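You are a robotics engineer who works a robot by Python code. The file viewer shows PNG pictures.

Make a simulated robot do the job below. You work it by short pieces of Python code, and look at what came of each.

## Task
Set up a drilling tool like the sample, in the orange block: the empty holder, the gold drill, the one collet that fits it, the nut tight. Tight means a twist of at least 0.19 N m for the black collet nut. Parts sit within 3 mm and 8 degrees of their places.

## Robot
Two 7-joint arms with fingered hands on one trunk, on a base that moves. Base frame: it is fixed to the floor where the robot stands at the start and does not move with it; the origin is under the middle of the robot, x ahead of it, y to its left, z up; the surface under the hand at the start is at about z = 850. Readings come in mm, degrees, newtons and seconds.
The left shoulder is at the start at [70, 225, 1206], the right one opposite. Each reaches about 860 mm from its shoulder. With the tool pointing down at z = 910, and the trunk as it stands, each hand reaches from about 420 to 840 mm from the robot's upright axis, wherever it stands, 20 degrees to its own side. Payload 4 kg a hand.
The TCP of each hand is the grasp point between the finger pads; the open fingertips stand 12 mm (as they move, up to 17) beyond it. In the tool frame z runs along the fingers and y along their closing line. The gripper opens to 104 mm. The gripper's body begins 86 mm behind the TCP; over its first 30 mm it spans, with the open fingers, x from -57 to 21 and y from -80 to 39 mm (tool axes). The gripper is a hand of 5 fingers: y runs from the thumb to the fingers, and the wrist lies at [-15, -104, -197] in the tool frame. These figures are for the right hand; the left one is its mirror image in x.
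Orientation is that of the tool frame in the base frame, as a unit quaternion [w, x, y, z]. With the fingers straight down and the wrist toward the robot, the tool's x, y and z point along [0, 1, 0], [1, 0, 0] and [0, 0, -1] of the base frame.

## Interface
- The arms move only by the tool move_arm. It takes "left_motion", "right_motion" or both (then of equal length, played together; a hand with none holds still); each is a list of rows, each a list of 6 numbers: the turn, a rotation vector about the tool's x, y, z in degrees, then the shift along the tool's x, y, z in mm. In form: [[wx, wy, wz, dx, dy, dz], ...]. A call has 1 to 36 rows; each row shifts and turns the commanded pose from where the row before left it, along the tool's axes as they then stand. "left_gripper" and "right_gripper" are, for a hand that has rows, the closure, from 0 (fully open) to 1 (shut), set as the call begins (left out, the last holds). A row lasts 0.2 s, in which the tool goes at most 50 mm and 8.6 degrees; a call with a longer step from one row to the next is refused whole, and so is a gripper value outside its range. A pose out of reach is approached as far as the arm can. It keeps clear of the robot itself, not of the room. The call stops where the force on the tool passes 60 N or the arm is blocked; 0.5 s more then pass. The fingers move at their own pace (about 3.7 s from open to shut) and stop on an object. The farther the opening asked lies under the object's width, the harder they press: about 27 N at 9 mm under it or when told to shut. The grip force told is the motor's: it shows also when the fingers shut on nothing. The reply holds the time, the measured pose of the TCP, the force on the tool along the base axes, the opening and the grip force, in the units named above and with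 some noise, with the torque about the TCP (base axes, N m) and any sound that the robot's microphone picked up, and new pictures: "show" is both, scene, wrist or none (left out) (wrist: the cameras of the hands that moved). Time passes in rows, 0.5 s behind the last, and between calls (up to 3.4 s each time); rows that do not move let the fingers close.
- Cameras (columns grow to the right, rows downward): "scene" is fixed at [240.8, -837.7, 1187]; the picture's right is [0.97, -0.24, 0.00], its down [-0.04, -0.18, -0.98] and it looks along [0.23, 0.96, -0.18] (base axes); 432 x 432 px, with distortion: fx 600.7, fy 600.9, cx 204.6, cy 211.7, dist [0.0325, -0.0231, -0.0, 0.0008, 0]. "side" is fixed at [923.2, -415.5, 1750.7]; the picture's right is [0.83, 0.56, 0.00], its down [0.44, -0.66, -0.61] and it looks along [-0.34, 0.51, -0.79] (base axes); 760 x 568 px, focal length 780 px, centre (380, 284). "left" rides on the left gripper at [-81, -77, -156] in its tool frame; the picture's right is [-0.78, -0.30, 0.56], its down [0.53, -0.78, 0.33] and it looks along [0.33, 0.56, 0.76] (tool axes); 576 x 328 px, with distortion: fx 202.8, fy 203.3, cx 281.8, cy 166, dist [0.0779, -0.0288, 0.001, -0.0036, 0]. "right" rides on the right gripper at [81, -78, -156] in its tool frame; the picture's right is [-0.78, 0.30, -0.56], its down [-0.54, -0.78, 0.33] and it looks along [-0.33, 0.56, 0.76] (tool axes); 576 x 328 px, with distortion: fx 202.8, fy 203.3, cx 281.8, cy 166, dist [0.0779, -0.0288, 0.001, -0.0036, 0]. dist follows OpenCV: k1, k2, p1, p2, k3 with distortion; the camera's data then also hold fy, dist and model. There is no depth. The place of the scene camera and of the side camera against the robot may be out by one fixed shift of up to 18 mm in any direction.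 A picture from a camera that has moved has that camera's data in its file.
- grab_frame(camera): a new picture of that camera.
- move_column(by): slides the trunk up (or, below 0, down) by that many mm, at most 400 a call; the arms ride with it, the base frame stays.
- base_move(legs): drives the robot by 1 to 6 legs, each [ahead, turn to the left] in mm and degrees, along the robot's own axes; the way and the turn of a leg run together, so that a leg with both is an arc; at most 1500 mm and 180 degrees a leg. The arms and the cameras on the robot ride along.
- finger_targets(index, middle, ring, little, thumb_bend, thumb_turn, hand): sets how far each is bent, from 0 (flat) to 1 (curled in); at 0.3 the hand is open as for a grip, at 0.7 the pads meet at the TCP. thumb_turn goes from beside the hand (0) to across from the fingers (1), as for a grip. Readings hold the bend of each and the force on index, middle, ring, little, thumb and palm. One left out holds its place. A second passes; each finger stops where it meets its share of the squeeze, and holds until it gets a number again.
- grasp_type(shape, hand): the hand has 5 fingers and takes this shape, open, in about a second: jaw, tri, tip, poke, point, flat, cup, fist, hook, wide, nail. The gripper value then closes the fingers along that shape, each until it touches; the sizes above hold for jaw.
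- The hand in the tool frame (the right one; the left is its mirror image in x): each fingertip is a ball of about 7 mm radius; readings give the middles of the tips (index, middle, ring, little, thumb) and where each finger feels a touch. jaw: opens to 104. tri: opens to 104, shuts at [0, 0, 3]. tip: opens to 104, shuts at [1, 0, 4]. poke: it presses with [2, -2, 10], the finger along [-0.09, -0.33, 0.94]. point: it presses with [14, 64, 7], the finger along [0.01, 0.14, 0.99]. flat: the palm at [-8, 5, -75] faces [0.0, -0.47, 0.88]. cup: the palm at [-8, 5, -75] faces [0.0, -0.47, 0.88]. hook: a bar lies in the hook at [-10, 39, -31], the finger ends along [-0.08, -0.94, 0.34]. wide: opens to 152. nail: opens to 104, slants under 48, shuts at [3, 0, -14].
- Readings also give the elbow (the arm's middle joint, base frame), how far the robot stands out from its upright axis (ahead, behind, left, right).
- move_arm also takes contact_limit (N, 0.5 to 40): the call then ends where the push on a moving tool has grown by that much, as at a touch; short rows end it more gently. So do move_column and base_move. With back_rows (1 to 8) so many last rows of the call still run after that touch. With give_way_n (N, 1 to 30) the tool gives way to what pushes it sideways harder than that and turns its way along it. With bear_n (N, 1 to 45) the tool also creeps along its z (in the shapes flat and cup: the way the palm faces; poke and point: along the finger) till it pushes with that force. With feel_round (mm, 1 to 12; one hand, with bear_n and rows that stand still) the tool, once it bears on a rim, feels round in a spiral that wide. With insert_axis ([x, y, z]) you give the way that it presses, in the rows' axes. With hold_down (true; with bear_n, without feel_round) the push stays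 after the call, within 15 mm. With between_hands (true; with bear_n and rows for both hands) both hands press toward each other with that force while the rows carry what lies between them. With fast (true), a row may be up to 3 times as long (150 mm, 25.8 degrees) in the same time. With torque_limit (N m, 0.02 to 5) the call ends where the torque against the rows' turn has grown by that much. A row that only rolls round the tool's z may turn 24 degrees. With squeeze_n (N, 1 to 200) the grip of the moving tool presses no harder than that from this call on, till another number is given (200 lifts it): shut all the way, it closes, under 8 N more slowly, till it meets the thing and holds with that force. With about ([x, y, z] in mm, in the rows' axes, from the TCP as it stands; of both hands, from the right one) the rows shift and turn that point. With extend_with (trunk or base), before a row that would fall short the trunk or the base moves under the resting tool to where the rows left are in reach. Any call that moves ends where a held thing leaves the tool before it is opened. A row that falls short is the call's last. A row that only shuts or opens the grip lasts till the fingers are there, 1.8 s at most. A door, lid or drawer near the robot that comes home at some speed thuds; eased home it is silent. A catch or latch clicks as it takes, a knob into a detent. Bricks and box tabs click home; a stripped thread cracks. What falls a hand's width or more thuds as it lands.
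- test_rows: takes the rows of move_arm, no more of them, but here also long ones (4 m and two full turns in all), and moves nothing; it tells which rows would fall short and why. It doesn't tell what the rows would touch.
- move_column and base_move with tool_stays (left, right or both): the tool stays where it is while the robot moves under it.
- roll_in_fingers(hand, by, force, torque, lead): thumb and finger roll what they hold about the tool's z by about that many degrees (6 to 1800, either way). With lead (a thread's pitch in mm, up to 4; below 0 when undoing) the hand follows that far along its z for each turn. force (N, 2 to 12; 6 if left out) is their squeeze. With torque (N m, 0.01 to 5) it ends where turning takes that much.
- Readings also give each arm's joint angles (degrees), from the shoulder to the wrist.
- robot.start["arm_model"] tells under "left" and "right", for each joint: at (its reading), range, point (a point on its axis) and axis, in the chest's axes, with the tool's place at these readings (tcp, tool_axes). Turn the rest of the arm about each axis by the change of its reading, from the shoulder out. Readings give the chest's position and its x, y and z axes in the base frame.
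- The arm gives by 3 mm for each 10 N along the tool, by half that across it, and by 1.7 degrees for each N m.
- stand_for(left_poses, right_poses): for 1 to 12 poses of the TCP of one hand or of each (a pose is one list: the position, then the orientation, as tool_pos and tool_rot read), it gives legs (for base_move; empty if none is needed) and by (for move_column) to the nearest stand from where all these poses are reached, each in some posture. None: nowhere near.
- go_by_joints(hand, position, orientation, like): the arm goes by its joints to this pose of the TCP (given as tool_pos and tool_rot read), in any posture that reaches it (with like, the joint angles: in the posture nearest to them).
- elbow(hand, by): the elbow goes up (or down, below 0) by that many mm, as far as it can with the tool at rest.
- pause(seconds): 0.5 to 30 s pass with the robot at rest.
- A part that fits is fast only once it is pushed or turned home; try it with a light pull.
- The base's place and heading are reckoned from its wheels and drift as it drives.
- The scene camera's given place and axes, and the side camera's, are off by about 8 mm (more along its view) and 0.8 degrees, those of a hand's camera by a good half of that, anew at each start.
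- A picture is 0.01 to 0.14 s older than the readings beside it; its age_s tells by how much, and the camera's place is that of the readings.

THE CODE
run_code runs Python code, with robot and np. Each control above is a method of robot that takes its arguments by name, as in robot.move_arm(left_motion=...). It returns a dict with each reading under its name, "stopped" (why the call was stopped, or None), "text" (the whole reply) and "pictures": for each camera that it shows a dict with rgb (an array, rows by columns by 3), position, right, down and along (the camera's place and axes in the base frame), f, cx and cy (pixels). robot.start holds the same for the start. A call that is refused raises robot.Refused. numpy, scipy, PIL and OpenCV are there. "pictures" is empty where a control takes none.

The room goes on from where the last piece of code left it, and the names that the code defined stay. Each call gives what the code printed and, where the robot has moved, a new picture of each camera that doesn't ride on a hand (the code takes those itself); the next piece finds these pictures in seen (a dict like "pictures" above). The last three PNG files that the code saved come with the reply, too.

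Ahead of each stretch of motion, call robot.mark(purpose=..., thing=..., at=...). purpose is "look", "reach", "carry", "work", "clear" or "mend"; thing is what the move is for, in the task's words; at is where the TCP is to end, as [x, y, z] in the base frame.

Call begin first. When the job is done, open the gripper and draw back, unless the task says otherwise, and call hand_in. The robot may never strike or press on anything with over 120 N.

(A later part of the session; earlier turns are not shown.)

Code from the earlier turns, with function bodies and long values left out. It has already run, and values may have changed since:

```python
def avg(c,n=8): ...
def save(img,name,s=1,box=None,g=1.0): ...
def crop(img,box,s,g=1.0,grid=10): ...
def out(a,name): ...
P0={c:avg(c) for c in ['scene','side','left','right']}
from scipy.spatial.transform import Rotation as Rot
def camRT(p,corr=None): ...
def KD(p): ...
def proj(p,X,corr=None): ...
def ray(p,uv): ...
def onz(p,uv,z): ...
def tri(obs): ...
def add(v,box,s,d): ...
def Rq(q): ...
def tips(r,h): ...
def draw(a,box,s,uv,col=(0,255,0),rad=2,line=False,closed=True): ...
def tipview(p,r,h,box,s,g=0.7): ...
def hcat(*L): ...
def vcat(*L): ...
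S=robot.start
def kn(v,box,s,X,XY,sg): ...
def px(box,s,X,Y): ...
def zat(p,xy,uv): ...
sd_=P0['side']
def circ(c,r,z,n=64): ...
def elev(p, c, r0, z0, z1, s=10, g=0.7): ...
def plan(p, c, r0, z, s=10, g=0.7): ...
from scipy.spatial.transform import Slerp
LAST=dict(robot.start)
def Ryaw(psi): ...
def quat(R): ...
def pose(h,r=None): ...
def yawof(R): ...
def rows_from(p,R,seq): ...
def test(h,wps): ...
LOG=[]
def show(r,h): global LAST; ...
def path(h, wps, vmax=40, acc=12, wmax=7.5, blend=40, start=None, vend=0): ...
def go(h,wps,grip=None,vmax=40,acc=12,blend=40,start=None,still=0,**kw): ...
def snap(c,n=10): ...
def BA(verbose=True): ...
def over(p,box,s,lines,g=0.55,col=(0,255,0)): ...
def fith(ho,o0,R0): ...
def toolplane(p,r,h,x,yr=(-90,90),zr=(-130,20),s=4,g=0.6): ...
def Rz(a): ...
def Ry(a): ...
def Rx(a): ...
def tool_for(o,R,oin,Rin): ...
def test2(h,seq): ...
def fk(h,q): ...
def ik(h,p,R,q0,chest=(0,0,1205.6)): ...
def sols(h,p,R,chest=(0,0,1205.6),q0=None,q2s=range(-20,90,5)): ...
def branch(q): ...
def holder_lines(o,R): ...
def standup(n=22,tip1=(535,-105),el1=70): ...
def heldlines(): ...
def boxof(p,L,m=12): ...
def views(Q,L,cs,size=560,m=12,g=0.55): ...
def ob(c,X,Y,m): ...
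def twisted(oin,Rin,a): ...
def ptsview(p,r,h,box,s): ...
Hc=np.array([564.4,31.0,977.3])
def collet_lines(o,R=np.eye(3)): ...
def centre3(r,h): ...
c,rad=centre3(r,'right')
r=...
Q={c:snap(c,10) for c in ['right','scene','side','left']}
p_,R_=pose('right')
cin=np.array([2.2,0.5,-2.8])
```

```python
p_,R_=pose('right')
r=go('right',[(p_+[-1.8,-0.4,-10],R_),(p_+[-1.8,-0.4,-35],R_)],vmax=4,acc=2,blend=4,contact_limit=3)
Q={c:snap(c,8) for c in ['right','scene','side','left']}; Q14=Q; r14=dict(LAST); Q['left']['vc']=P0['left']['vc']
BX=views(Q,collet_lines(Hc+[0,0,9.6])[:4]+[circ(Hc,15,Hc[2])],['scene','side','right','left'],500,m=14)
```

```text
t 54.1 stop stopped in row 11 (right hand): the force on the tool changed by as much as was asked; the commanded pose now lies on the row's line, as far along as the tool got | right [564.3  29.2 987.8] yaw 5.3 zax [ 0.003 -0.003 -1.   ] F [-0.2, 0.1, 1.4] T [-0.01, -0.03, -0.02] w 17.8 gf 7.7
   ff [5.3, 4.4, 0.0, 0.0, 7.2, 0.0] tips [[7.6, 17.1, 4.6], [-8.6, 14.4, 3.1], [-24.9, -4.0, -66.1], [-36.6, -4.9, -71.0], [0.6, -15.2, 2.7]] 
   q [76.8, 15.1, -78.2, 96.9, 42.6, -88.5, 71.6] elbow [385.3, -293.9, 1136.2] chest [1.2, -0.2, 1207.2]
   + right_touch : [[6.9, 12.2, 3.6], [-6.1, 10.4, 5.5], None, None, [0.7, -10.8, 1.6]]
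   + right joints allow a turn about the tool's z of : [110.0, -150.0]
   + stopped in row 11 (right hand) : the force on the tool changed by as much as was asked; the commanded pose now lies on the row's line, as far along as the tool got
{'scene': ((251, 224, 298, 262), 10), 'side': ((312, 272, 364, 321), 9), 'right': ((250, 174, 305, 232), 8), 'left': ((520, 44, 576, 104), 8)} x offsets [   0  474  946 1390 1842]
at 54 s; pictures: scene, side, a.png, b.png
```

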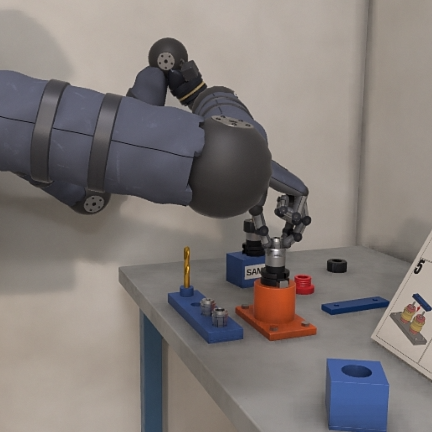

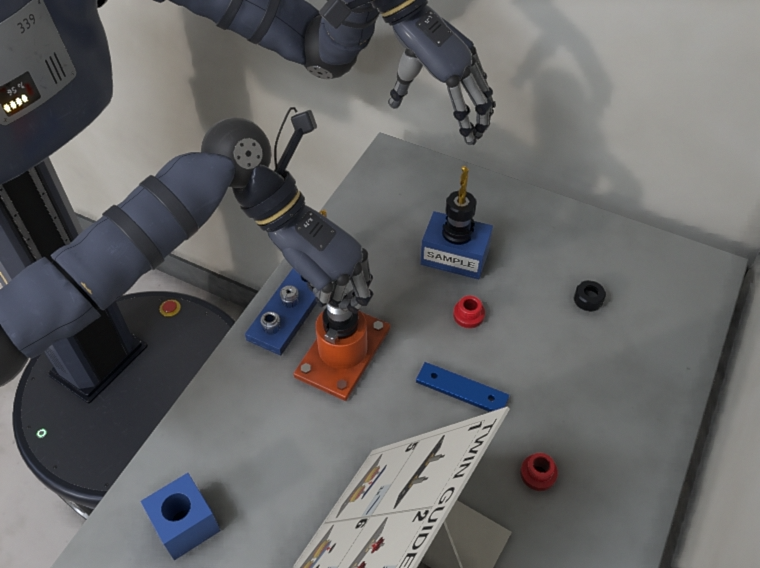

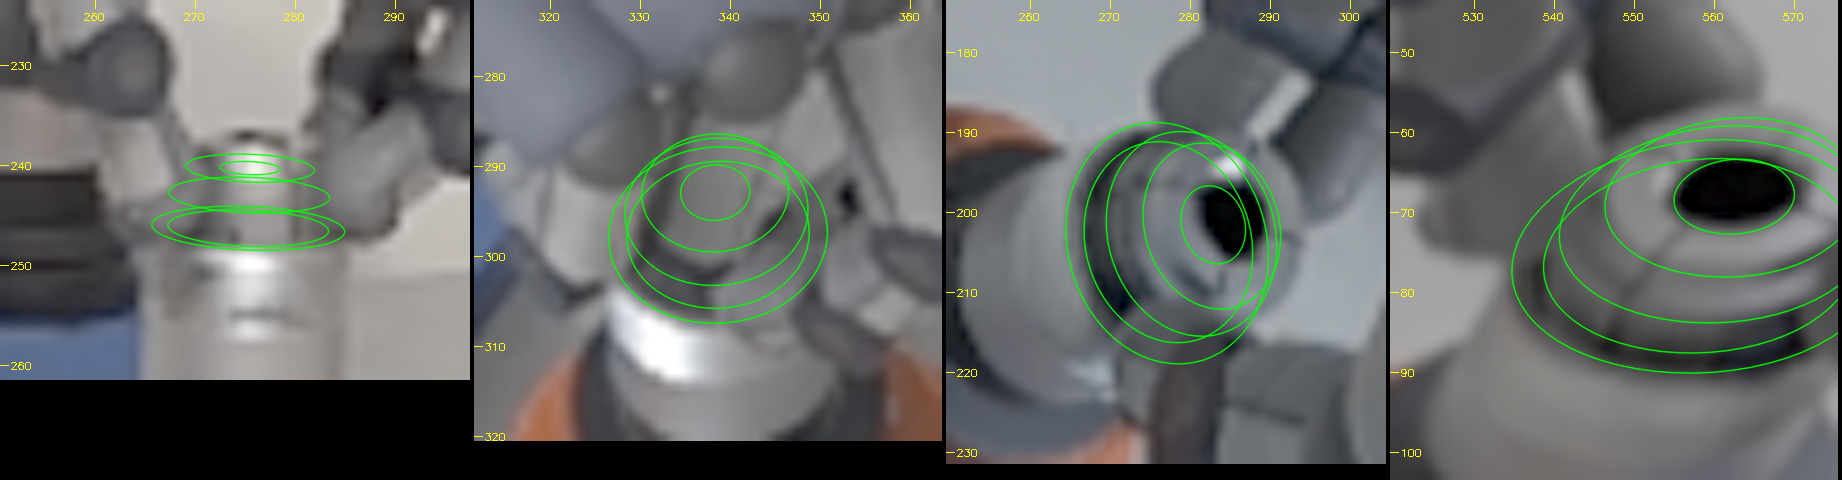

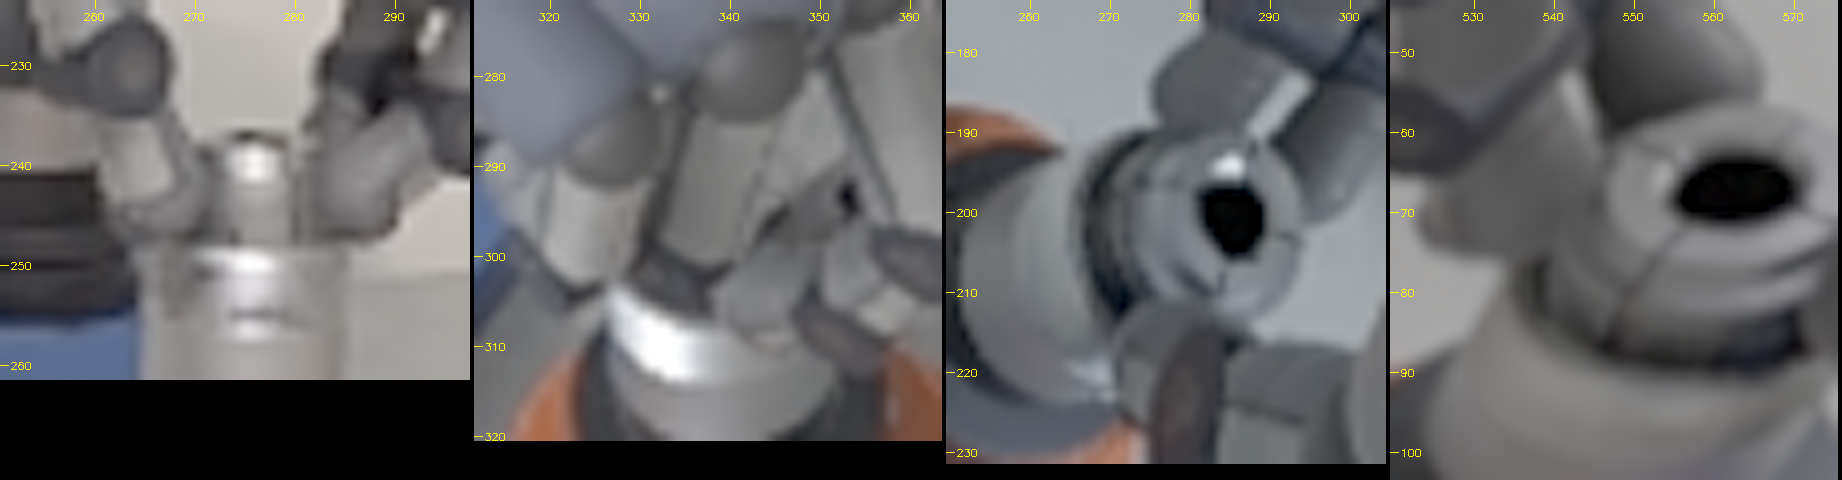

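```python
def go2(wl,wr,gl=None,gr=None,vl=30,vr=35,dl=0,dr=0,**kw):
    a=[[0]*6]*dl+path('left',wl,vl,9); b=[[0]*6]*dr+path('right',wr,vr,9); n=max(len(a),len(b))
    a+=[[0]*6]*(n-len(a)); b+=[[0]*6]*(n-len(b)); k={}
    if gl is not None:k['left_gripper']=gl
    if gr is not None:k['right_gripper']=gr
    r=robot.move_arm(left_motion=a,right_motion=b,**k,**kw); show(r,'right'); return show(r,'left')
robot.mark(purpose='clear',thing='the collet that fits the drill',at=[570.,-215.,1165.])
p_,R_=pose('right')
r=show(robot.move_arm(right_motion=[[0]*6]*4+path('right',[(p_+[0,0,45],R_),((570,-215,1165),Ryaw(12))],36,9,blend=22),right_gripper=0.6),'right')
robot.mark(purpose='reach',thing='the gold drill',at=[448.5,151.5,932.])
r=show(robot.grasp_type(shape='tip',hand='left'),'left')
r=go('left',[((448.8,152.3,978),Ryaw(-25))],grip=0.7,vmax=22,acc=8)
Q={c:snap(c,10) for c in ['right','scene','side','left']}; Q15=Q; r15=dict(LAST)
out(ptsview(Q['left'],r,'left',(150,0,576,328),3),'a.png')
out(hcat(elev(Q['scene'],Hc,24,955,1000,12),plan(Q['side'],Hc,20,986.5,13),plan(Q['right'],Hc,20,986.5,13)),'b.png')
out(hcat(tipview(Q['scene'],r,'left',(150,160,225,300),6),tipview(Q['side'],r,'left',(280,130,370,270),6)),'c.png')
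```

```text
t 58.9 stop None | right [ 569.4 -215.6 1164.5] yaw 12.1 zax [ 0.  0. -1.] F [-0.2, 0.7, 0.1] T [0.01, 0.01, 0.01] w 41.7 gf 0.0
   ff [0.0, 0.1, 0.0, 0.0, 0.0, 0.0] tips [[8.2, 27.0, 3.9], [-8.1, 27.7, 3.2], [-25.1, -7.7, -55.0], [-36.1, -8.1, -62.1], [0.0, -29.0, 3.2]] 
   q [86.0, 48.4, -56.8, 103.2, 70.3, -91.1, 36.4] elbow [301.6, -464.4, 1206.9] chest [1.5, -0.2, 1209.3]
   + right joints allow a turn about the tool's z of : [140.0, -120.0]
t 59.8 stop None | left [ 546.3  274.  1080.1] yaw 0.1 zax [ 0.  0. -1.] F [-0.2, -0.8, -0.2] T [0.03, 0.04, 0.04] w 101.4 gf 0.1
   ff [0.0, 0.0, 0.0, 0.0, 0.1, 0.1] tips [[0.0, 56.7, 2.6], [8.8, -2.6, -42.7], [25.1, -7.7, -49.7], [35.9, -8.9, -55.3], [0.0, -59.5, 2.7]] 
   q [45.9, 29.4, -9.7, 113.9, 33.6, -114.5, 21.5] elbow [291.5, 382.1, 1022.3] chest [1.5, -0.3, 1209.3]
t 62.0 stop stopped in row 5 (left hand): the arm was blocked (forearm on something outside); the commanded pose is now the measured one | left [ 524.6  234.8 1057.1] yaw -6.6 zax [ 0.004 -0.007 -1.   ] F [0.3, -0.4, -0.1] T [0.0, 0.02, 0.02] w 32.0 gf 2.7
   ff [0.0, 0.0, 0.0, 0.1, 0.0, 0.0] tips [[-1.4, 17.7, 3.0], [8.6, -3.7, -53.2], [25.3, -6.3, -59.6], [35.7, -7.0, -65.8], [-0.4, -24.8, 2.0]] 
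   q [42.8, 32.3, -14.4, 119.7, 39.9, -110.5, 25.6] elbow [277.7, 394.8, 1010.5] chest [0.2, -3.1, 1206.0]
   + left joints allow a turn about the tool's z of : [200.0, -130.0]
   + the left forearm leant on something, up to 62 N : 
   + hardest press of base, trunk or arm so far : 58 N
   + stops so far : 1
   + stopped in row 5 (left hand) : the arm was blocked (forearm on something outside); the commanded pose is now the measured one
at 62 s; hardest press of base, trunk or arm so far: 58 N; pictures: scene, side, a.png, b.png, c.png
```

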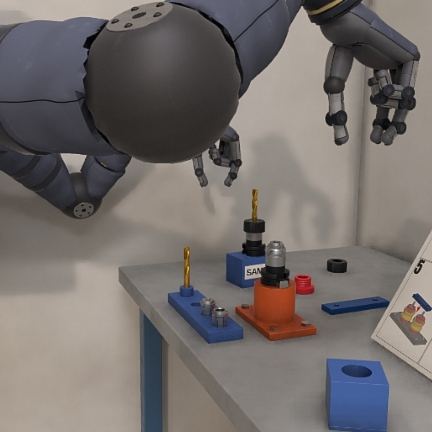

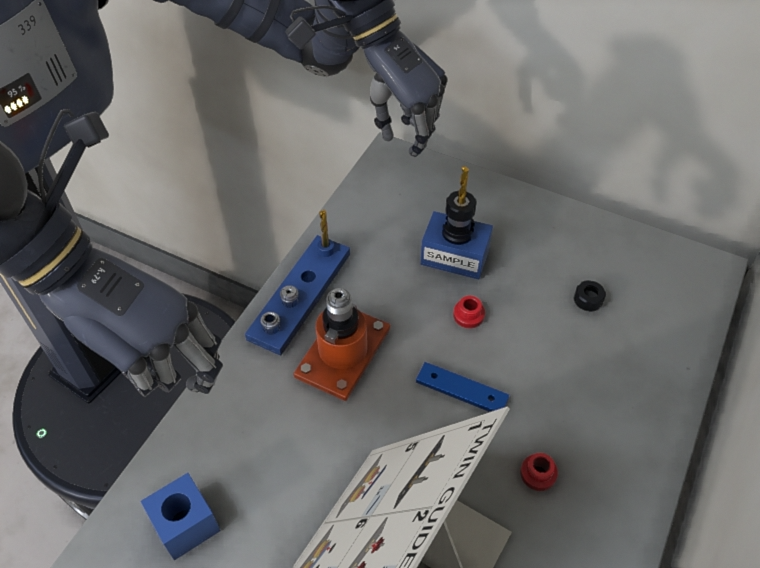

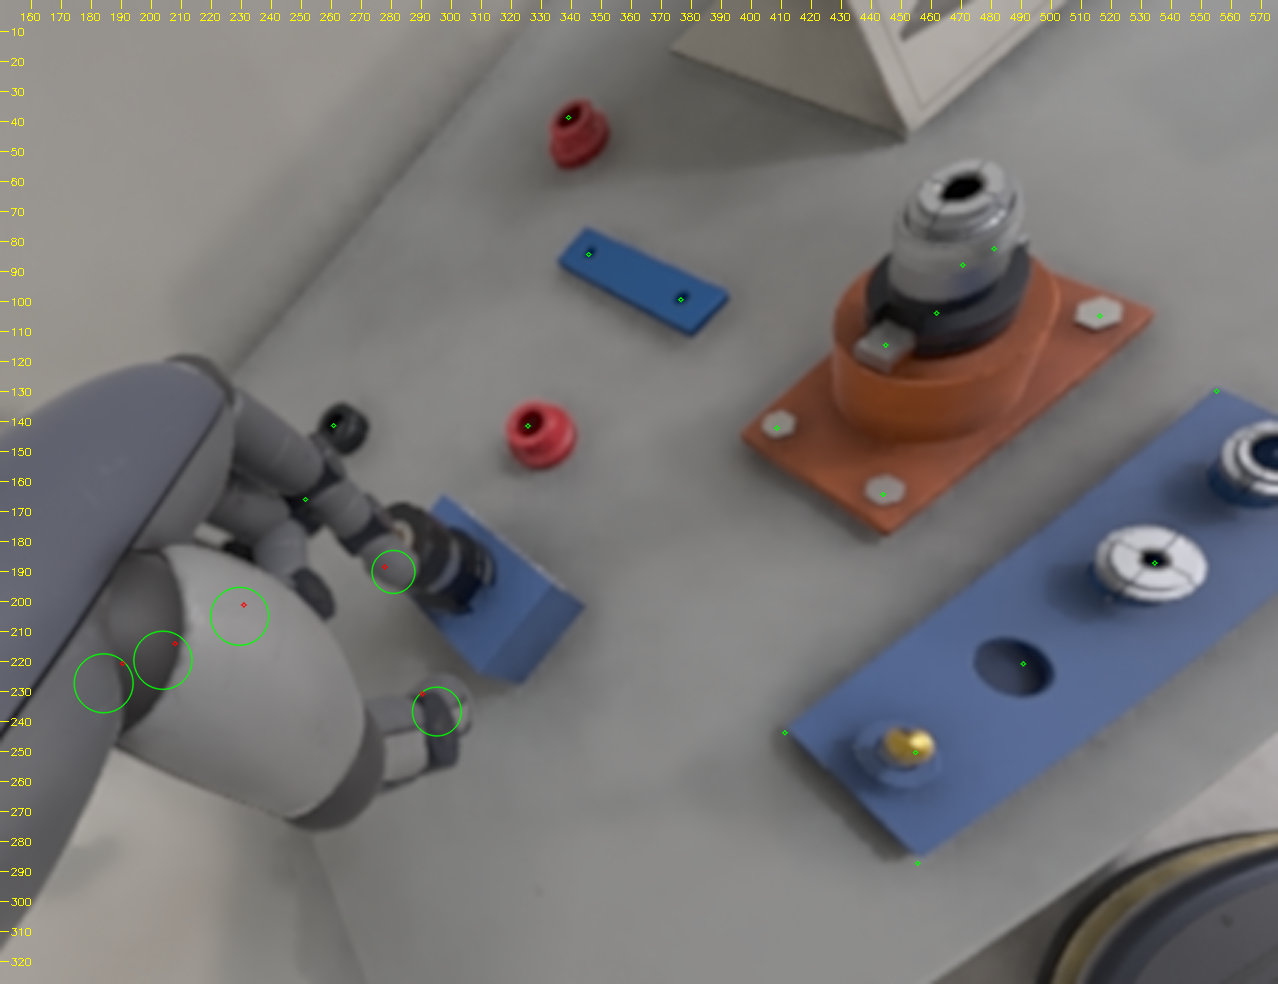

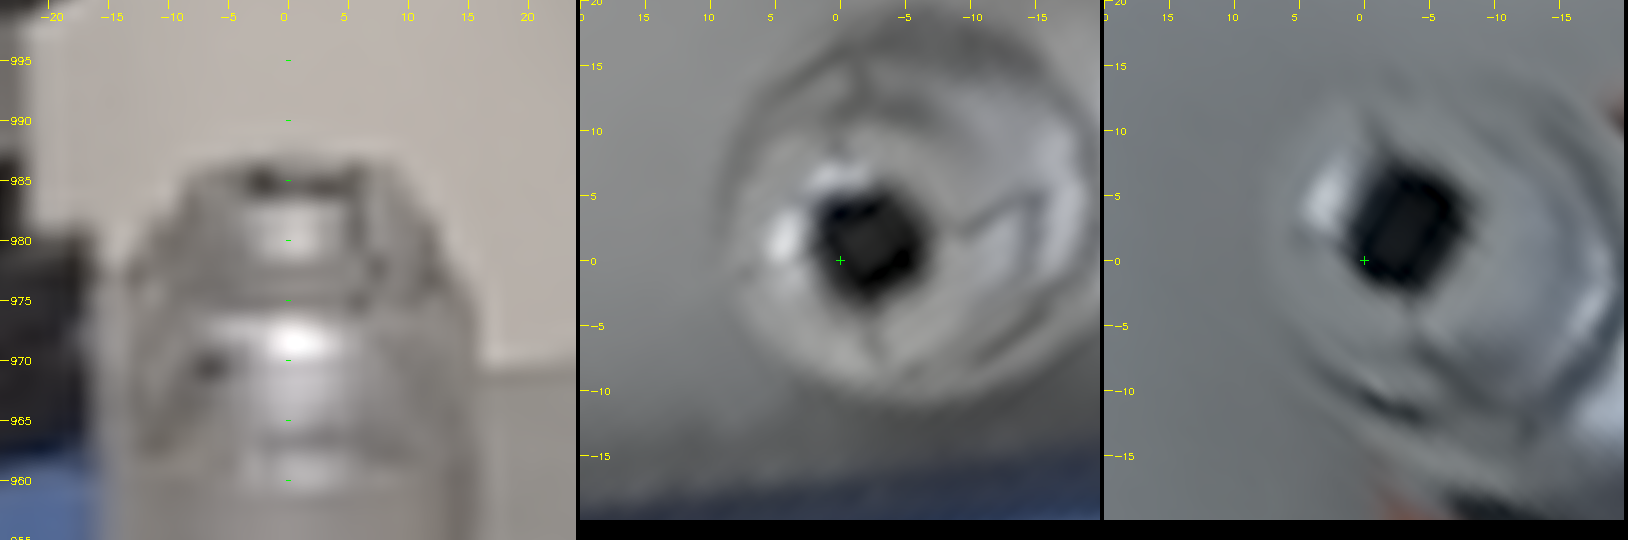

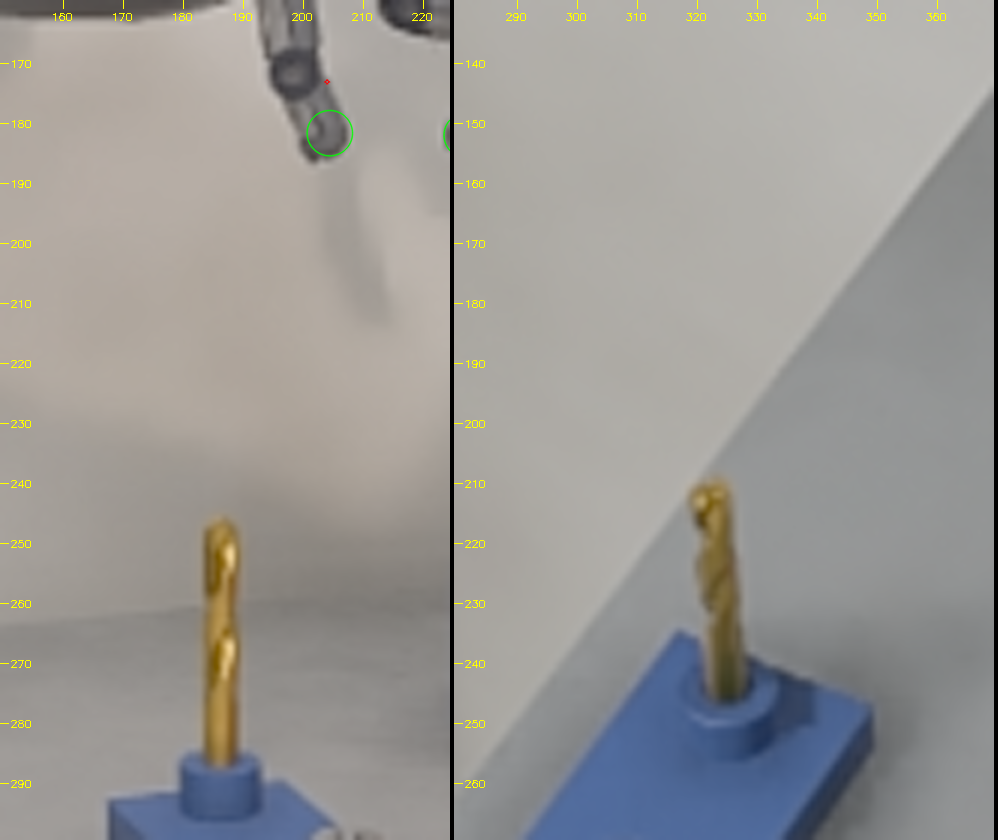

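```python
print(r15['text'][-700:])
print('table left edge',onz(sd_,(380,133),852),onz(sd_,(747,258),852),'far edge',onz(sd_,(660,568),852))
print('skirting',onz(sd_,(252,292),80),onz(sd_,(85,222),80),onz(sd_,(252,308),0),onz(sd_,(95,243),0))
q0=np.array(LAST['left_joint angles']); p_,R_=pose('left')
for q in sols('left',p_,R_,q0=q0,q2s=range(32,4,-3)): print(q.round(0),(fk('left',q)[2][3]+[0,0,1205.6]).round(0))
def jac(h,q):
    a,B,_=fk(h,q);J=np.zeros((6,7))
    for i in range(7):
        d=np.zeros(7);d[i]=0.01;a2,B2,_=fk(h,q+d);J[:3,i]=(a2-a)/0.01;J[3:,i]=300*Rot.from_matrix(B2@B.T).as_rotvec()/0.01
    return J,a,B
def follow(h,q,p1,R1,n=14,k=0,W=np.ones(7)):
    q=np.array(q,float);a0,B0,_=fk(h,q);sl=Slerp([0,1],Rot.from_matrix([B0,R1]));tr=[]
    for u in np.r_[np.linspace(0,1,n+1)[1:],1]:
        J,a,B=jac(h,q);e=np.r_[a0+(p1-a0)*u-a,300*Rot.from_matrix(sl(u).as_matrix()@B.T).as_rotvec()]
        q=q+W*(np.linalg.pinv(J*W)@e);tr.append(q.copy())
    return np.array(tr)
LL=[S]+LOG
for A,B_ in zip(LL[:-1],LL[1:]):
    for h in['left','right']:
        qa,qb=np.array(A[h+'_joint angles']),np.array(B_[h+'_joint angles'])
        if 2<np.abs(qa-qb).max()<100:
            a,B,_=fk(h,qb);qq=follow(h,qa,a,B)[-1];print(h,B_['t'],'q2 from',qa[1],'to',qb[1],'least-motion',qq[1].round(1),'diff',(qb-qq).round(0))
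```

```text
-55.0], [-36.1, -8.1, -62.1], [0.0, -29.0, 3.2]]
right_joint angles: [87.6, 48.7, -58.2, 103.0, 71.3, -90.7, 36.5]
right_elbow: [301.7, -464.6, 1208.2]
left joints allow a turn about the tool's z of: [200.0, -130.0]
the left forearm leant on something, up to 62 N
trunk travel left (down, up): [-700.0, 240.0]
robot x, y, heading: [2.2, -2.0, 0.0]
stands out: [635.0, 270.0, 471.0, 543.0]
chest position: [0.2, -3.1, 1206.0]
chest axes: [[1.0, -0.0028, -0.0003], [0.0028, 1.0, 0.0017], [0.0003, -0.0017, 1.0]]
hardest press of base, trunk or arm so far: 58 N
stops so far: 1
stopped in row 5 (left hand): the arm was blocked (forearm on something outside); the commanded pose is now the measured one
table left edge [362.86431625 424.17070833 852.        ] [969.85146526 501.75284146 852.        ] far edge [1033.15175837   -3.52366412  852.        ]
skirting [-51.57402558 430.51562616  80.        ] [-608.21778204  357.57712577   80.        ] [-62.98845776 428.23183891   0.        ] [-595.47182147  352.83009256    0.        ]
[  43.   32.  -15.  119.   40. -111.   26.] [ 277.  395. 1013.]
[  42.   29.  -12.  119.   37. -113.   23.] [ 280.  381. 1004.]
[  42.   26.  -10.  119.   34. -115.   20.] [283. 366. 996.]
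[  41.   23.   -8.  119.   31. -116.   17.] [285. 351. 989.]
[  41.   20.   -6.  119.   28. -118.   14.] [288. 336. 983.]
[  40.   17.   -4.  119.   25. -119.   11.] [290. 320. 978.]
[  40.   14.   -2.  119.   21. -121.    7.] [292. 304. 974.]
[  40.   11.    0.  119.   18. -122.    4.] [294. 288. 972.]
[  40.    8.    2.  119.   14. -122.    0.] [296. 272. 970.]
[  41.    5.    4.  119.   11. -123.   -4.] [298. 255. 969.]
right 3.0 q2 from 38.4 to 61.8 least-motion 61.5 diff [ 1.  0. -1.  0.  0. -0.  0.]
right 4.5 q2 from 61.8 to 61.8 least-motion 61.8 diff [-0. -0.  0. -0. -0.  0. -0.]
right 9.0 q2 from 61.8 to 33.2 least-motion 32.8 diff [ 1.  0. -1.  0.  1. -1.  1.]
right 18.0 q2 from 33.1 to 36.3 least-motion 36.3 diff [-0. -0.  0. -0. -0. -0. -0.]
right 22.3 q2 from 36.3 to 35.6 least-motion 35.7 diff [-0. -0.  0. -0. -0. -0. -0.]
right 27.0 q2 from 35.6 to 33.0 least-motion 34.6 diff [-2. -2.  2. -0.  0.  0. -3.]
right 30.3 q2 from 33.0 to 11.5 least-motion 9.8 diff [ 2.  2. -2. -0.  2. -0.  3.]
right 33.7 q2 from 11.5 to 15.0 least-motion 15.2 diff [-0. -0.  0.  0. -0.  0. -0.]
right 41.1 q2 from 14.9 to 3.7 least-motion 1.6 diff [ 9.  2. -8. -0.  9.  3.  9.]
right 42.6 q2 from 3.7 to 4.3 least-motion 4.3 diff [-0. -0.  0.  0. -0. -0. -0.]
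right 51.1 q2 from 4.5 to 14.6 least-motion 12.3 diff [ 7.  2. -8. -0.  7.  5.  6.]
right 54.1 q2 from 14.6 to 15.1 least-motion 15.1 diff [ 0.  0. -0. -0.  0.  0.  0.]
right 58.9 q2 from 15.1 to 48.4 least-motion 49.4 diff [-2. -1.  3. -0. -1. -2. -1.]
left 62.0 q2 from 29.4 to 32.3 least-motion 27.5 diff [ 1.  5. -4. -0.  4.  3.  4.]
at 62 s; hardest press of base, trunk or arm so far: 58 N; pictures: none, as the robot has not moved
```

```python
def wallgap(e): return 395+0.128*(e[0]-278)-e[1]
def sim(h,q,seq,chest,pr=True):
    for (p1,R1),ch in zip(seq,chest):
        tr=follow(h,q,np.array(p1,float)-ch,R1);q=tr[-1];E=np.array([fk(h,x)[2][3]+ch for x in tr])
        if pr: print('  ',np.round(p1),q.round(0),'elbow',E[-1].round(0),'min gap',min(wallgap(e) for e in E).round(0),'max q6',np.abs(tr[:,5]).max().round(0),'q4',tr[:,3].max().round(0))
    return q
qs=np.array([42,27,-10.7,119,35,-114,21.])
for dz in [60,100,140]:
  for yw in [-10,-30]:
    ch=np.array([0,0,1206+dz]); print('trunk +',dz,'yaw',yw)
    q=sim('left',qs,[(p_,R_),((448.8,152.3,975),Ryaw(yw)),((448.8,152.3,932),Ryaw(yw)),((448.8,152.3,985),Ryaw(yw)),((564,31,1075),Ryaw(yw))],[ch]*5)
ch=np.array([0,0,1206.])
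print('pitch first')
w=p_+R_@np.array([15,-104,-197.])
for a in (15,-15):
    R1=R_@Rx(a); p1=w+[0,-25,-10]-R1@np.array([15,-104,-197.]); sim('left',q0,[(p1,R1)],[ch])
```

```text
trunk + 60 yaw -10
   [ 525.  235. 1057.] [  32.   28.  -11.  120.   31. -105.   20.] elbow [ 242.  376. 1027.] min gap 15.0 max q6 113.0 q4 120.0
   [449. 152. 975.] [  16.   24.  -23.  132.   18. -100.   27.] elbow [172. 352. 978.] min gap 15.0 max q6 105.0 q4 132.0
   [449. 152. 932.] [ 11.  25. -25. 129.  14. -91.  26.] elbow [143. 357. 972.] min gap 21.0 max q6 99.0 q4 132.0
   [449. 152. 985.] [  18.   24.  -23.  133.   18. -102.   27.] elbow [179. 350. 980.] min gap 21.0 max q6 102.0 q4 133.0
   [ 564   31 1075] [  47.    3.  -33.  104.   14. -107.   29.] elbow [ 322.  232. 1053.] min gap 43.0 max q6 108.0 q4 131.0
trunk + 60 yaw -30
   [ 525.  235. 1057.] [  32.   28.  -11.  120.   31. -105.   20.] elbow [ 242.  376. 1027.] min gap 15.0 max q6 113.0 q4 120.0
   [449. 152. 975.] [ 16.  28. -18. 129.  34. -93.   9.] elbow [170. 372. 988.] min gap 9.0 max q6 104.0 q4 129.0
   [449. 152. 932.] [ 11.  28. -20. 126.  31. -85.   6.] elbow [143. 373. 980.] min gap 4.0 max q6 92.0 q4 129.0
   [449. 152. 985.] [ 17.  27. -18. 130.  35. -95.   9.] elbow [177. 372. 990.] min gap 5.0 max q6 95.0 q4 130.0
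   [ 564   31 1075] [  48.    7.  -30.  103.   29. -101.   13.] elbow [ 324.  257. 1057.] min gap 20.0 max q6 101.0 q4 129.0
trunk + 100 yaw -10
   [ 525.  235. 1057.] [ 26.  28. -12. 119.  29. -99.  19.] elbow [ 216.  377. 1051.] min gap 10.0 max q6 113.0 q4 120.0
   [449. 152. 975.] [ 10.  24. -24. 129.  14. -92.  25.] elbow [ 143.  351. 1009.] min gap 11.0 max q6 98.0 q4 129.0
   [449. 152. 932.] [  6.  24. -25. 125.  11. -83.  25.] elbow [ 119.  353. 1005.] min gap 21.0 max q6 91.0 q4 129.0
   [449. 152. 985.] [ 12.  24. -23. 130.  15. -94.  25.] elbow [ 149.  350. 1010.] min gap 22.0 max q6 94.0 q4 130.0
   [ 564   31 1075] [  41.    3.  -33.  104.   10. -103.   27.] elbow [ 299.  231. 1068.] min gap 39.0 max q6 103.0 q4 129.0
trunk + 100 yaw -30
   [ 525.  235. 1057.] [ 26.  28. -12. 119.  29. -99.  19.] elbow [ 216.  377. 1051.] min gap 10.0 max q6 113.0 q4 120.0
   [449. 152. 975.] [ 11.  28. -20. 126.  32. -85.   7.] elbow [ 145.  376. 1022.] min gap 2.0 max q6 98.0 q4 126.0
   [449. 152. 932.] [  7.  28. -21. 122.  29. -78.   5.] elbow [ 123.  374. 1016.] min gap 1.0 max q6 85.0 q4 126.0
   [449. 152. 985.] [ 12.  28. -20. 127.  32. -87.   7.] elbow [ 151.  376. 1023.] min gap 1.0 max q6 87.0 q4 127.0
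   [ 564   31 1075] [ 43.   8. -31. 102.  27. -96.  11.] elbow [ 304.  260. 1076.] min gap 13.0 max q6 96.0 q4 126.0
trunk + 140 yaw -10
   [ 525.  235. 1057.] [ 21.  28. -12. 118.  26. -92.  18.] elbow [ 192.  376. 1079.] min gap 8.0 max q6 113.0 q4 120.0
   [449. 152. 975.] [  6.  23. -24. 125.  11. -84.  24.] elbow [ 117.  347. 1043.] min gap 9.0 max q6 92.0 q4 125.0
   [449. 152. 932.] [  2.  23. -25. 120.   8. -76.  24.] elbow [  99.  347. 1040.] min gap 25.0 max q6 84.0 q4 125.0
   [449. 152. 985.] [  6.  23. -24. 126.  11. -86.  24.] elbow [ 123.  347. 1044.] min gap 25.0 max q6 86.0 q4 126.0
   [ 564   31 1075] [ 36.   3. -32. 103.   7. -97.  25.] elbow [ 276.  229. 1088.] min gap 38.0 max q6 97.0 q4 125.0
trunk + 140 yaw -30
   [ 525.  235. 1057.] [ 21.  28. -12. 118.  26. -92.  18.] elbow [ 192.  376. 1079.] min gap 8.0 max q6 113.0 q4 120.0
   [449. 152. 975.] [  7.  29. -21. 122.  29. -78.   5.] elbow [ 125.  377. 1058.] min gap -1.0 max q6 91.0 q4 123.0
   [449. 152. 932.] [  4.  28. -23. 117.  27. -70.   3.] elbow [ 108.  373. 1053.] min gap -1.0 max q6 77.0 q4 122.0
   [449. 152. 985.] [  8.  29. -21. 124.  30. -80.   6.] elbow [ 130.  377. 1059.] min gap -1.0 max q6 80.0 q4 124.0
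   [ 564   31 1075] [ 38.   8. -32. 101.  24. -91.  10.] elbow [ 285.  261. 1098.] min gap 8.0 max q6 91.0 q4 123.0
pitch first
   [ 471.  216. 1027.] [  43.   29.  -18.  120.   45. -124.   31.] elbow [ 282.  380. 1006.] min gap -1.0 max q6 124.0 q4 120.0
   [ 572.  205. 1081.] [ 43.  29. -18. 120.  29. -97.  26.] elbow [ 282.  380. 1006.] min gap -1.0 max q6 110.0 q4 120.0
at 62 s; hardest press of base, trunk or arm so far: 58 N; pictures: none, as the robot has not moved
```

```python
def gap():
    e=fk('left',LAST['left_joint angles'])[2][3]+np.array(LAST['chest position']); print('   elbow',e.round(0),'wall gap',round(wallgap(e)),'stands out',LAST['stands out'],'base',LAST['robot x, y, heading'],LAST['chest axes'][0]); return wallgap(e)
robot.mark(purpose='mend',thing='the left arm, off the wall',at=[525.,235.,1157.])
r=show(robot.elbow(hand='left',by=-20),'left'); g=gap()
if g>12:
    r=show(robot.move_column(by=100),'left'); gap()
    ch=np.array(LAST['chest position'])
    for tgt in [(490,170,1020),(500,150,1020),(470,160,1000)]:
        sim('left',LAST['left_joint angles'],[(tgt,Ryaw(-6))],[ch])
```

```text
t 62.9 stop None | left [ 523.4  235.1 1056.2] yaw -6.8 zax [ 0.002 -0.009 -1.   ] F [-0.7, 0.5, 0.6] T [0.03, 0.0, -0.02] w 31.5 gf 0.0
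   ff [0.0, 0.0, 0.0, 0.0, 0.0, 0.1] tips [[0.5, 23.1, 3.9], [8.8, -3.8, -46.8], [24.7, -7.4, -56.3], [35.9, -7.6, -61.9], [0.0, -24.3, 2.6]] 
   q [41.2, 25.5, -8.9, 119.8, 33.7, -115.1, 19.1] elbow [282.2, 363.2, 992.8] chest [0.0, 0.6, 1204.2]
   + hardest press of base, trunk or arm so far : 58 N
   + stops so far : 1
   elbow [282. 365. 992.] wall gap 31 stands out [636.0, 270.0, 436.0, 540.0] base [2.2, -2.0, 0.0] [1.0, -0.0041, -0.0001]
t 64.7 stop None | left [ 523.8  236.1 1155.8] yaw -6.8 zax [ 0.002 -0.009 -1.   ] F [-0.2, -0.7, 0.7] T [0.0, 0.0, 0.01] w 31.5 gf 0.2
   ff [0.0, 0.1, 0.0, 0.0, 0.1, 0.0] tips [[0.5, 23.1, 3.9], [8.8, -3.8, -46.8], [24.7, -7.4, -56.3], [35.9, -7.6, -61.9], [0.0, -24.3, 2.6]] 
   q [41.1, 25.4, -8.9, 119.7, 33.4, -115.1, 18.9] elbow [283.8, 363.4, 1090.9] chest [0.9, 0.1, 1303.6]
   + hardest press of base, trunk or arm so far : 58 N
   + stops so far : 1
   elbow [ 282.  364. 1091.] wall gap 32 stands out [636.0, 270.0, 434.0, 541.0] base [2.2, -2.0, 0.0] [1.0, -0.0039, -0.0004]
   [ 490  170 1020] [  20.   22.  -20.  125.   17. -100.   25.] elbow [ 196.  342. 1021.] min gap 33.0 max q6 114.0 q4 125.0
   [ 500  150 1020] [  23.   20.  -24.  123.   15. -100.   27.] elbow [ 210.  329. 1023.] min gap 33.0 max q6 114.0 q4 124.0
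   [ 470  160 1000] [ 16.  22. -22. 128.  14. -98.  27.] elbow [ 173.  342. 1012.] min gap 32.0 max q6 114.0 q4 128.0
at 65 s; hardest press of base, trunk or arm so far: 58 N; pictures: scene, side
```

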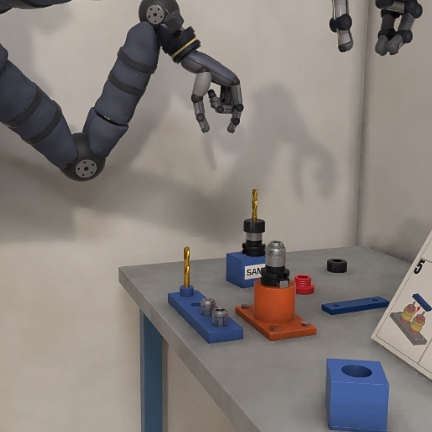

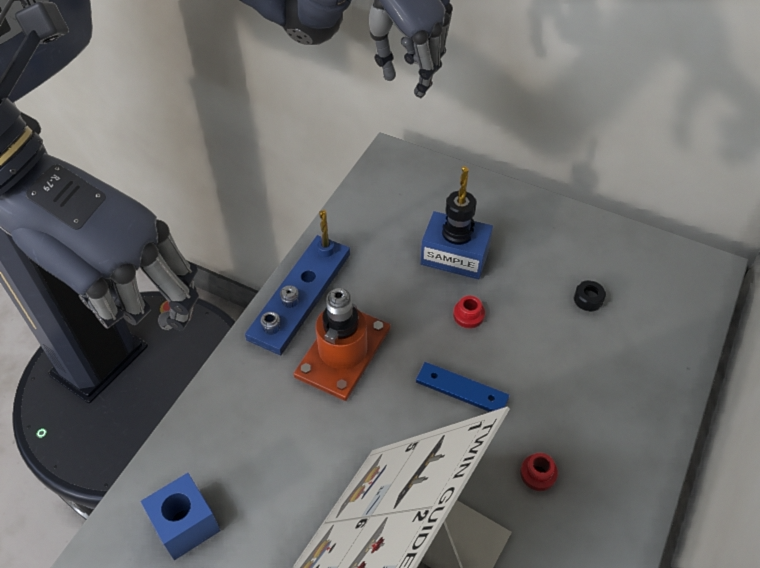

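```python
Q16={c:snap(c,8) for c in ['scene','side','left']}; r16=dict(LAST)
robot.mark(purpose='reach',thing='the gold drill',at=[448.5,151.5,932.])
r=go('left',[((497,152,1020),Ryaw(-6))],grip=0.72,vmax=45,acc=18); g=gap()
if not r['stopped']:
    ch=np.array(LAST['chest position']);p_,R_=pose('left')
    for q in sols('left',p_,R_,ch,q0=LAST['left_joint angles'],q2s=range(24,4,-4)):
        print(q.round(0),(fk('left',q)[2][3]+ch).round(0))
        sim('left',q,[((448.8,152.3,975),Ryaw(-25)),((448.8,152.3,932),Ryaw(-25)),((564,31,1075),Ryaw(-25))],[ch]*3)
```

```text
t 66.6 stop None | left [ 498.4  151.7 1020.8] yaw -5.6 zax [ 0.001 -0.007 -1.   ] F [0.5, -0.8, -0.7] T [0.01, -0.01, 0.03] w 31.5 gf 0.1
   ff [0.1, 0.0, 0.1, 0.1, 0.0, 0.0] tips [[-0.1, 21.1, 3.9], [8.8, -3.8, -46.8], [25.8, -7.6, -54.4], [37.1, -8.1, -63.0], [-0.2, -22.8, 2.5]] 
   q [26.9, 27.9, -30.3, 123.4, 21.1, -96.9, 35.7] elbow [221.4, 370.4, 1047.6] chest [0.5, 0.3, 1303.3]
   + left joints allow a turn about the tool's z of : [230.0, -30.0]
   + hardest press of base, trunk or arm so far : 58 N
   + stops so far : 1
   elbow [ 220.  371. 1047.] wall gap 17 stands out [636.0, 270.0, 446.0, 540.0] base [2.2, -2.0, 0.0] [1.0, -0.0039, -0.0001]
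[ 25.  24. -27. 123.  18. -98.  31.] [ 215.  351. 1034.]
   [449. 152. 975.] [ 14.  33. -26. 128.  30. -84.  18.] elbow [ 155.  398. 1034.] min gap -18.0 max q6 97.0 q4 128.0
   [449. 152. 932.] [  9.  33. -27. 123.  26. -76.  16.] elbow [ 134.  397. 1028.] min gap -20.0 max q6 83.0 q4 127.0
   [ 564   31 1075] [ 44.  10. -35. 103.  26. -97.  19.] elbow [ 310.  269. 1081.] min gap -10.0 max q6 97.0 q4 123.0
[  23.   20.  -23.  123.   16. -100.   27.] [ 209.  331. 1022.]
   [449. 152. 975.] [ 12.  29. -22. 128.  28. -86.  13.] elbow [ 147.  376. 1020.] min gap 2.0 max q6 99.0 q4 128.0
   [449. 152. 932.] [  7.  28. -23. 123.  25. -79.  11.] elbow [ 124.  376. 1014.] min gap -0.0 max q6 86.0 q4 127.0
   [ 564   31 1075] [ 42.   7. -31. 103.  23. -98.  16.] elbow [ 305.  253. 1072.] min gap 9.0 max q6 98.0 q4 123.0
[  21.   16.  -20.  123.   13. -101.   22.] [ 203.  310. 1013.]
   [449. 152. 975.] [ 10.  24. -18. 128.  26. -89.   9.] elbow [ 140.  354. 1007.] min gap 23.0 max q6 100.0 q4 128.0
   [449. 152. 932.] [  5.  24. -19. 123.  23. -81.   7.] elbow [ 116.  354. 1002.] min gap 20.0 max q6 88.0 q4 127.0
   [ 564   31 1075] [ 41.   4. -28. 103.  19. -99.  12.] elbow [ 299.  237. 1065.] min gap 30.0 max q6 99.0 q4 123.0
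[  20.   12.  -17.  123.   10. -102.   18.] [ 198.  288. 1005.]
   [449. 152. 975.] [  8.  20. -15. 128.  24. -91.   4.] elbow [134. 331. 997.] min gap 46.0 max q6 101.0 q4 128.0
   [449. 152. 932.] [  4.  20. -16. 123.  22. -83.   2.] elbow [109. 331. 993.] min gap 42.0 max q6 90.0 q4 127.0
   [ 564   31 1075] [  39.    1.  -25.  103.   16. -100.    9.] elbow [ 293.  221. 1059.] min gap 51.0 max q6 100.0 q4 123.0
[  19.    8.  -14.  123.    7. -102.   13.] [193. 266. 999.]
   [449. 152. 975.] [  7.  15. -12. 128.  22. -93.  -0.] elbow [130. 307. 989.] min gap 69.0 max q6 102.0 q4 128.0
   [449. 152. 932.] [  2.  15. -13. 123.  20. -84.  -2.] elbow [103. 308. 985.] min gap 65.0 max q6 92.0 q4 127.0
   [ 564   31 1075] [  38.   -2.  -23.  103.   13. -101.    5.] elbow [ 287.  204. 1054.] min gap 73.0 max q6 101.0 q4 123.0
at 67 s; hardest press of base, trunk or arm so far: 58 N; pictures: scene, side
```

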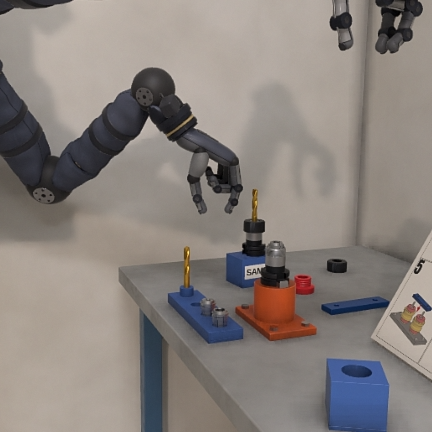

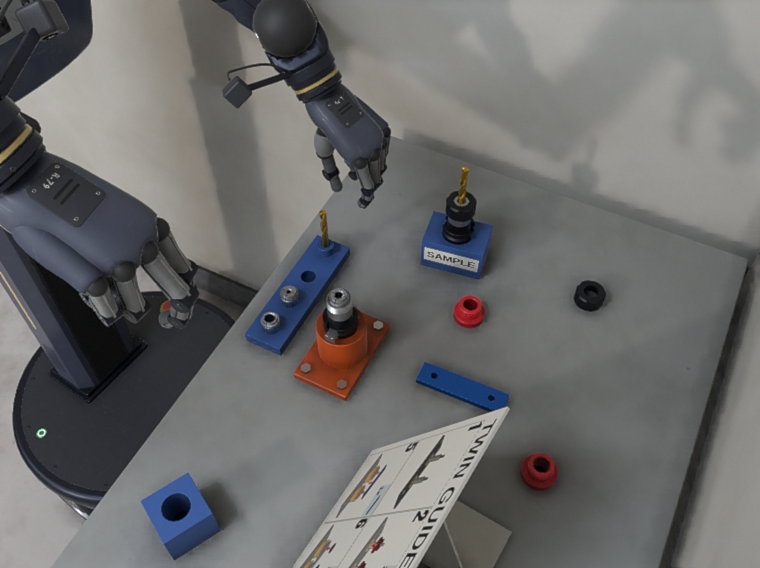

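```python
r=show(robot.elbow(hand='left',by=-46),'left'); g=gap()
Q17={c:snap(c,10) for c in ['scene','side','left']}; r17=dict(LAST)
ch=np.array(LAST['chest position'])
sim('left',LAST['left_joint angles'],[((448.8,152,975),Ryaw(-15)),((448.8,152,932),Ryaw(-15))],[ch]*2)
if g>80:
    r=go('left',[((452,152,990),Ryaw(-15)),((448.6,152,970),Ryaw(-15))],vmax=20,acc=8,blend=10); gap()
Q={c:snap(c,10) for c in ['scene','side','left']}; Q18=Q; r18=dict(LAST)
out(ptsview(Q['left'],r,'left',(200,0,500,290),4),'a.png')
out(hcat(tipview(Q['scene'],r,'left',(150,190,225,300),8),tipview(Q['side'],r,'left',(290,160,360,270),8)),'b.png')
out(ptsview(Q17['left'],r17,'left',(200,0,560,328),4),'c.png')
```

```text
t 67.8 stop None | left [ 498.4  151.1 1020.1] yaw -5.8 zax [ 0.003 -0.    -1.   ] F [0.1, 0.7, -0.2] T [0.02, 0.02, 0.02] w 31.5 gf 0.1
   ff [0.1, 0.1, 0.1, 0.0, 0.0, 0.1] tips [[-0.1, 21.1, 3.9], [8.8, -3.8, -46.8], [25.8, -7.6, -54.4], [37.1, -8.1, -63.0], [-0.2, -22.8, 2.5]] 
   q [19.5, 12.5, -17.4, 123.4, 9.4, -101.6, 18.0] elbow [197.3, 289.8, 1007.9] chest [0.5, 0.3, 1304.1]
   + hardest press of base, trunk or arm so far : 58 N
   + stops so far : 1
   elbow [ 196.  291. 1006.] wall gap 94 stands out [636.0, 270.0, 355.0, 540.0] base [2.2, -2.0, 0.0] [1.0, -0.004, -0.0001]
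   [449. 152. 975.] [  8.  17. -17. 129.  15. -93.  13.] elbow [131. 318. 993.] min gap 59.0 max q6 101.0 q4 129.0
   [449. 152. 932.] [  3.  18. -18. 125.  12. -84.  12.] elbow [105. 320. 989.] min gap 53.0 max q6 92.0 q4 129.0
t 69.3 stop None | left [447.6 153.3 970.5] yaw -15.1 zax [ 0.001 -0.004 -1.   ] F [-0.7, -1.1, -0.3] T [-0.02, -0.01, -0.01] w 31.5 gf 0.1
   ff [0.1, 0.0, 0.0, 0.1, 0.0, 0.0] tips [[-0.1, 21.1, 3.9], [8.8, -3.8, -46.8], [25.8, -7.6, -54.4], [37.1, -8.1, -63.0], [-0.2, -22.8, 2.5]] 
   q [6.2, 17.8, -16.4, 129.0, 14.7, -91.5, 12.3] elbow [125.0, 319.3, 988.9] chest [0.7, 0.0, 1304.0]
   + left joints allow a turn about the tool's z of : [230.0, -70.0]
   + hardest press of base, trunk or arm so far : 58 N
   + stops so far : 1
   elbow [124. 320. 992.] wall gap 55 stands out [636.0, 270.0, 387.0, 540.0] base [2.2, -2.0, 0.0] [1.0, -0.004, -0.0002]
at 69 s; hardest press of base, trunk or arm so far: 58 N; pictures: scene, side, a.png, b.png, c.png
```

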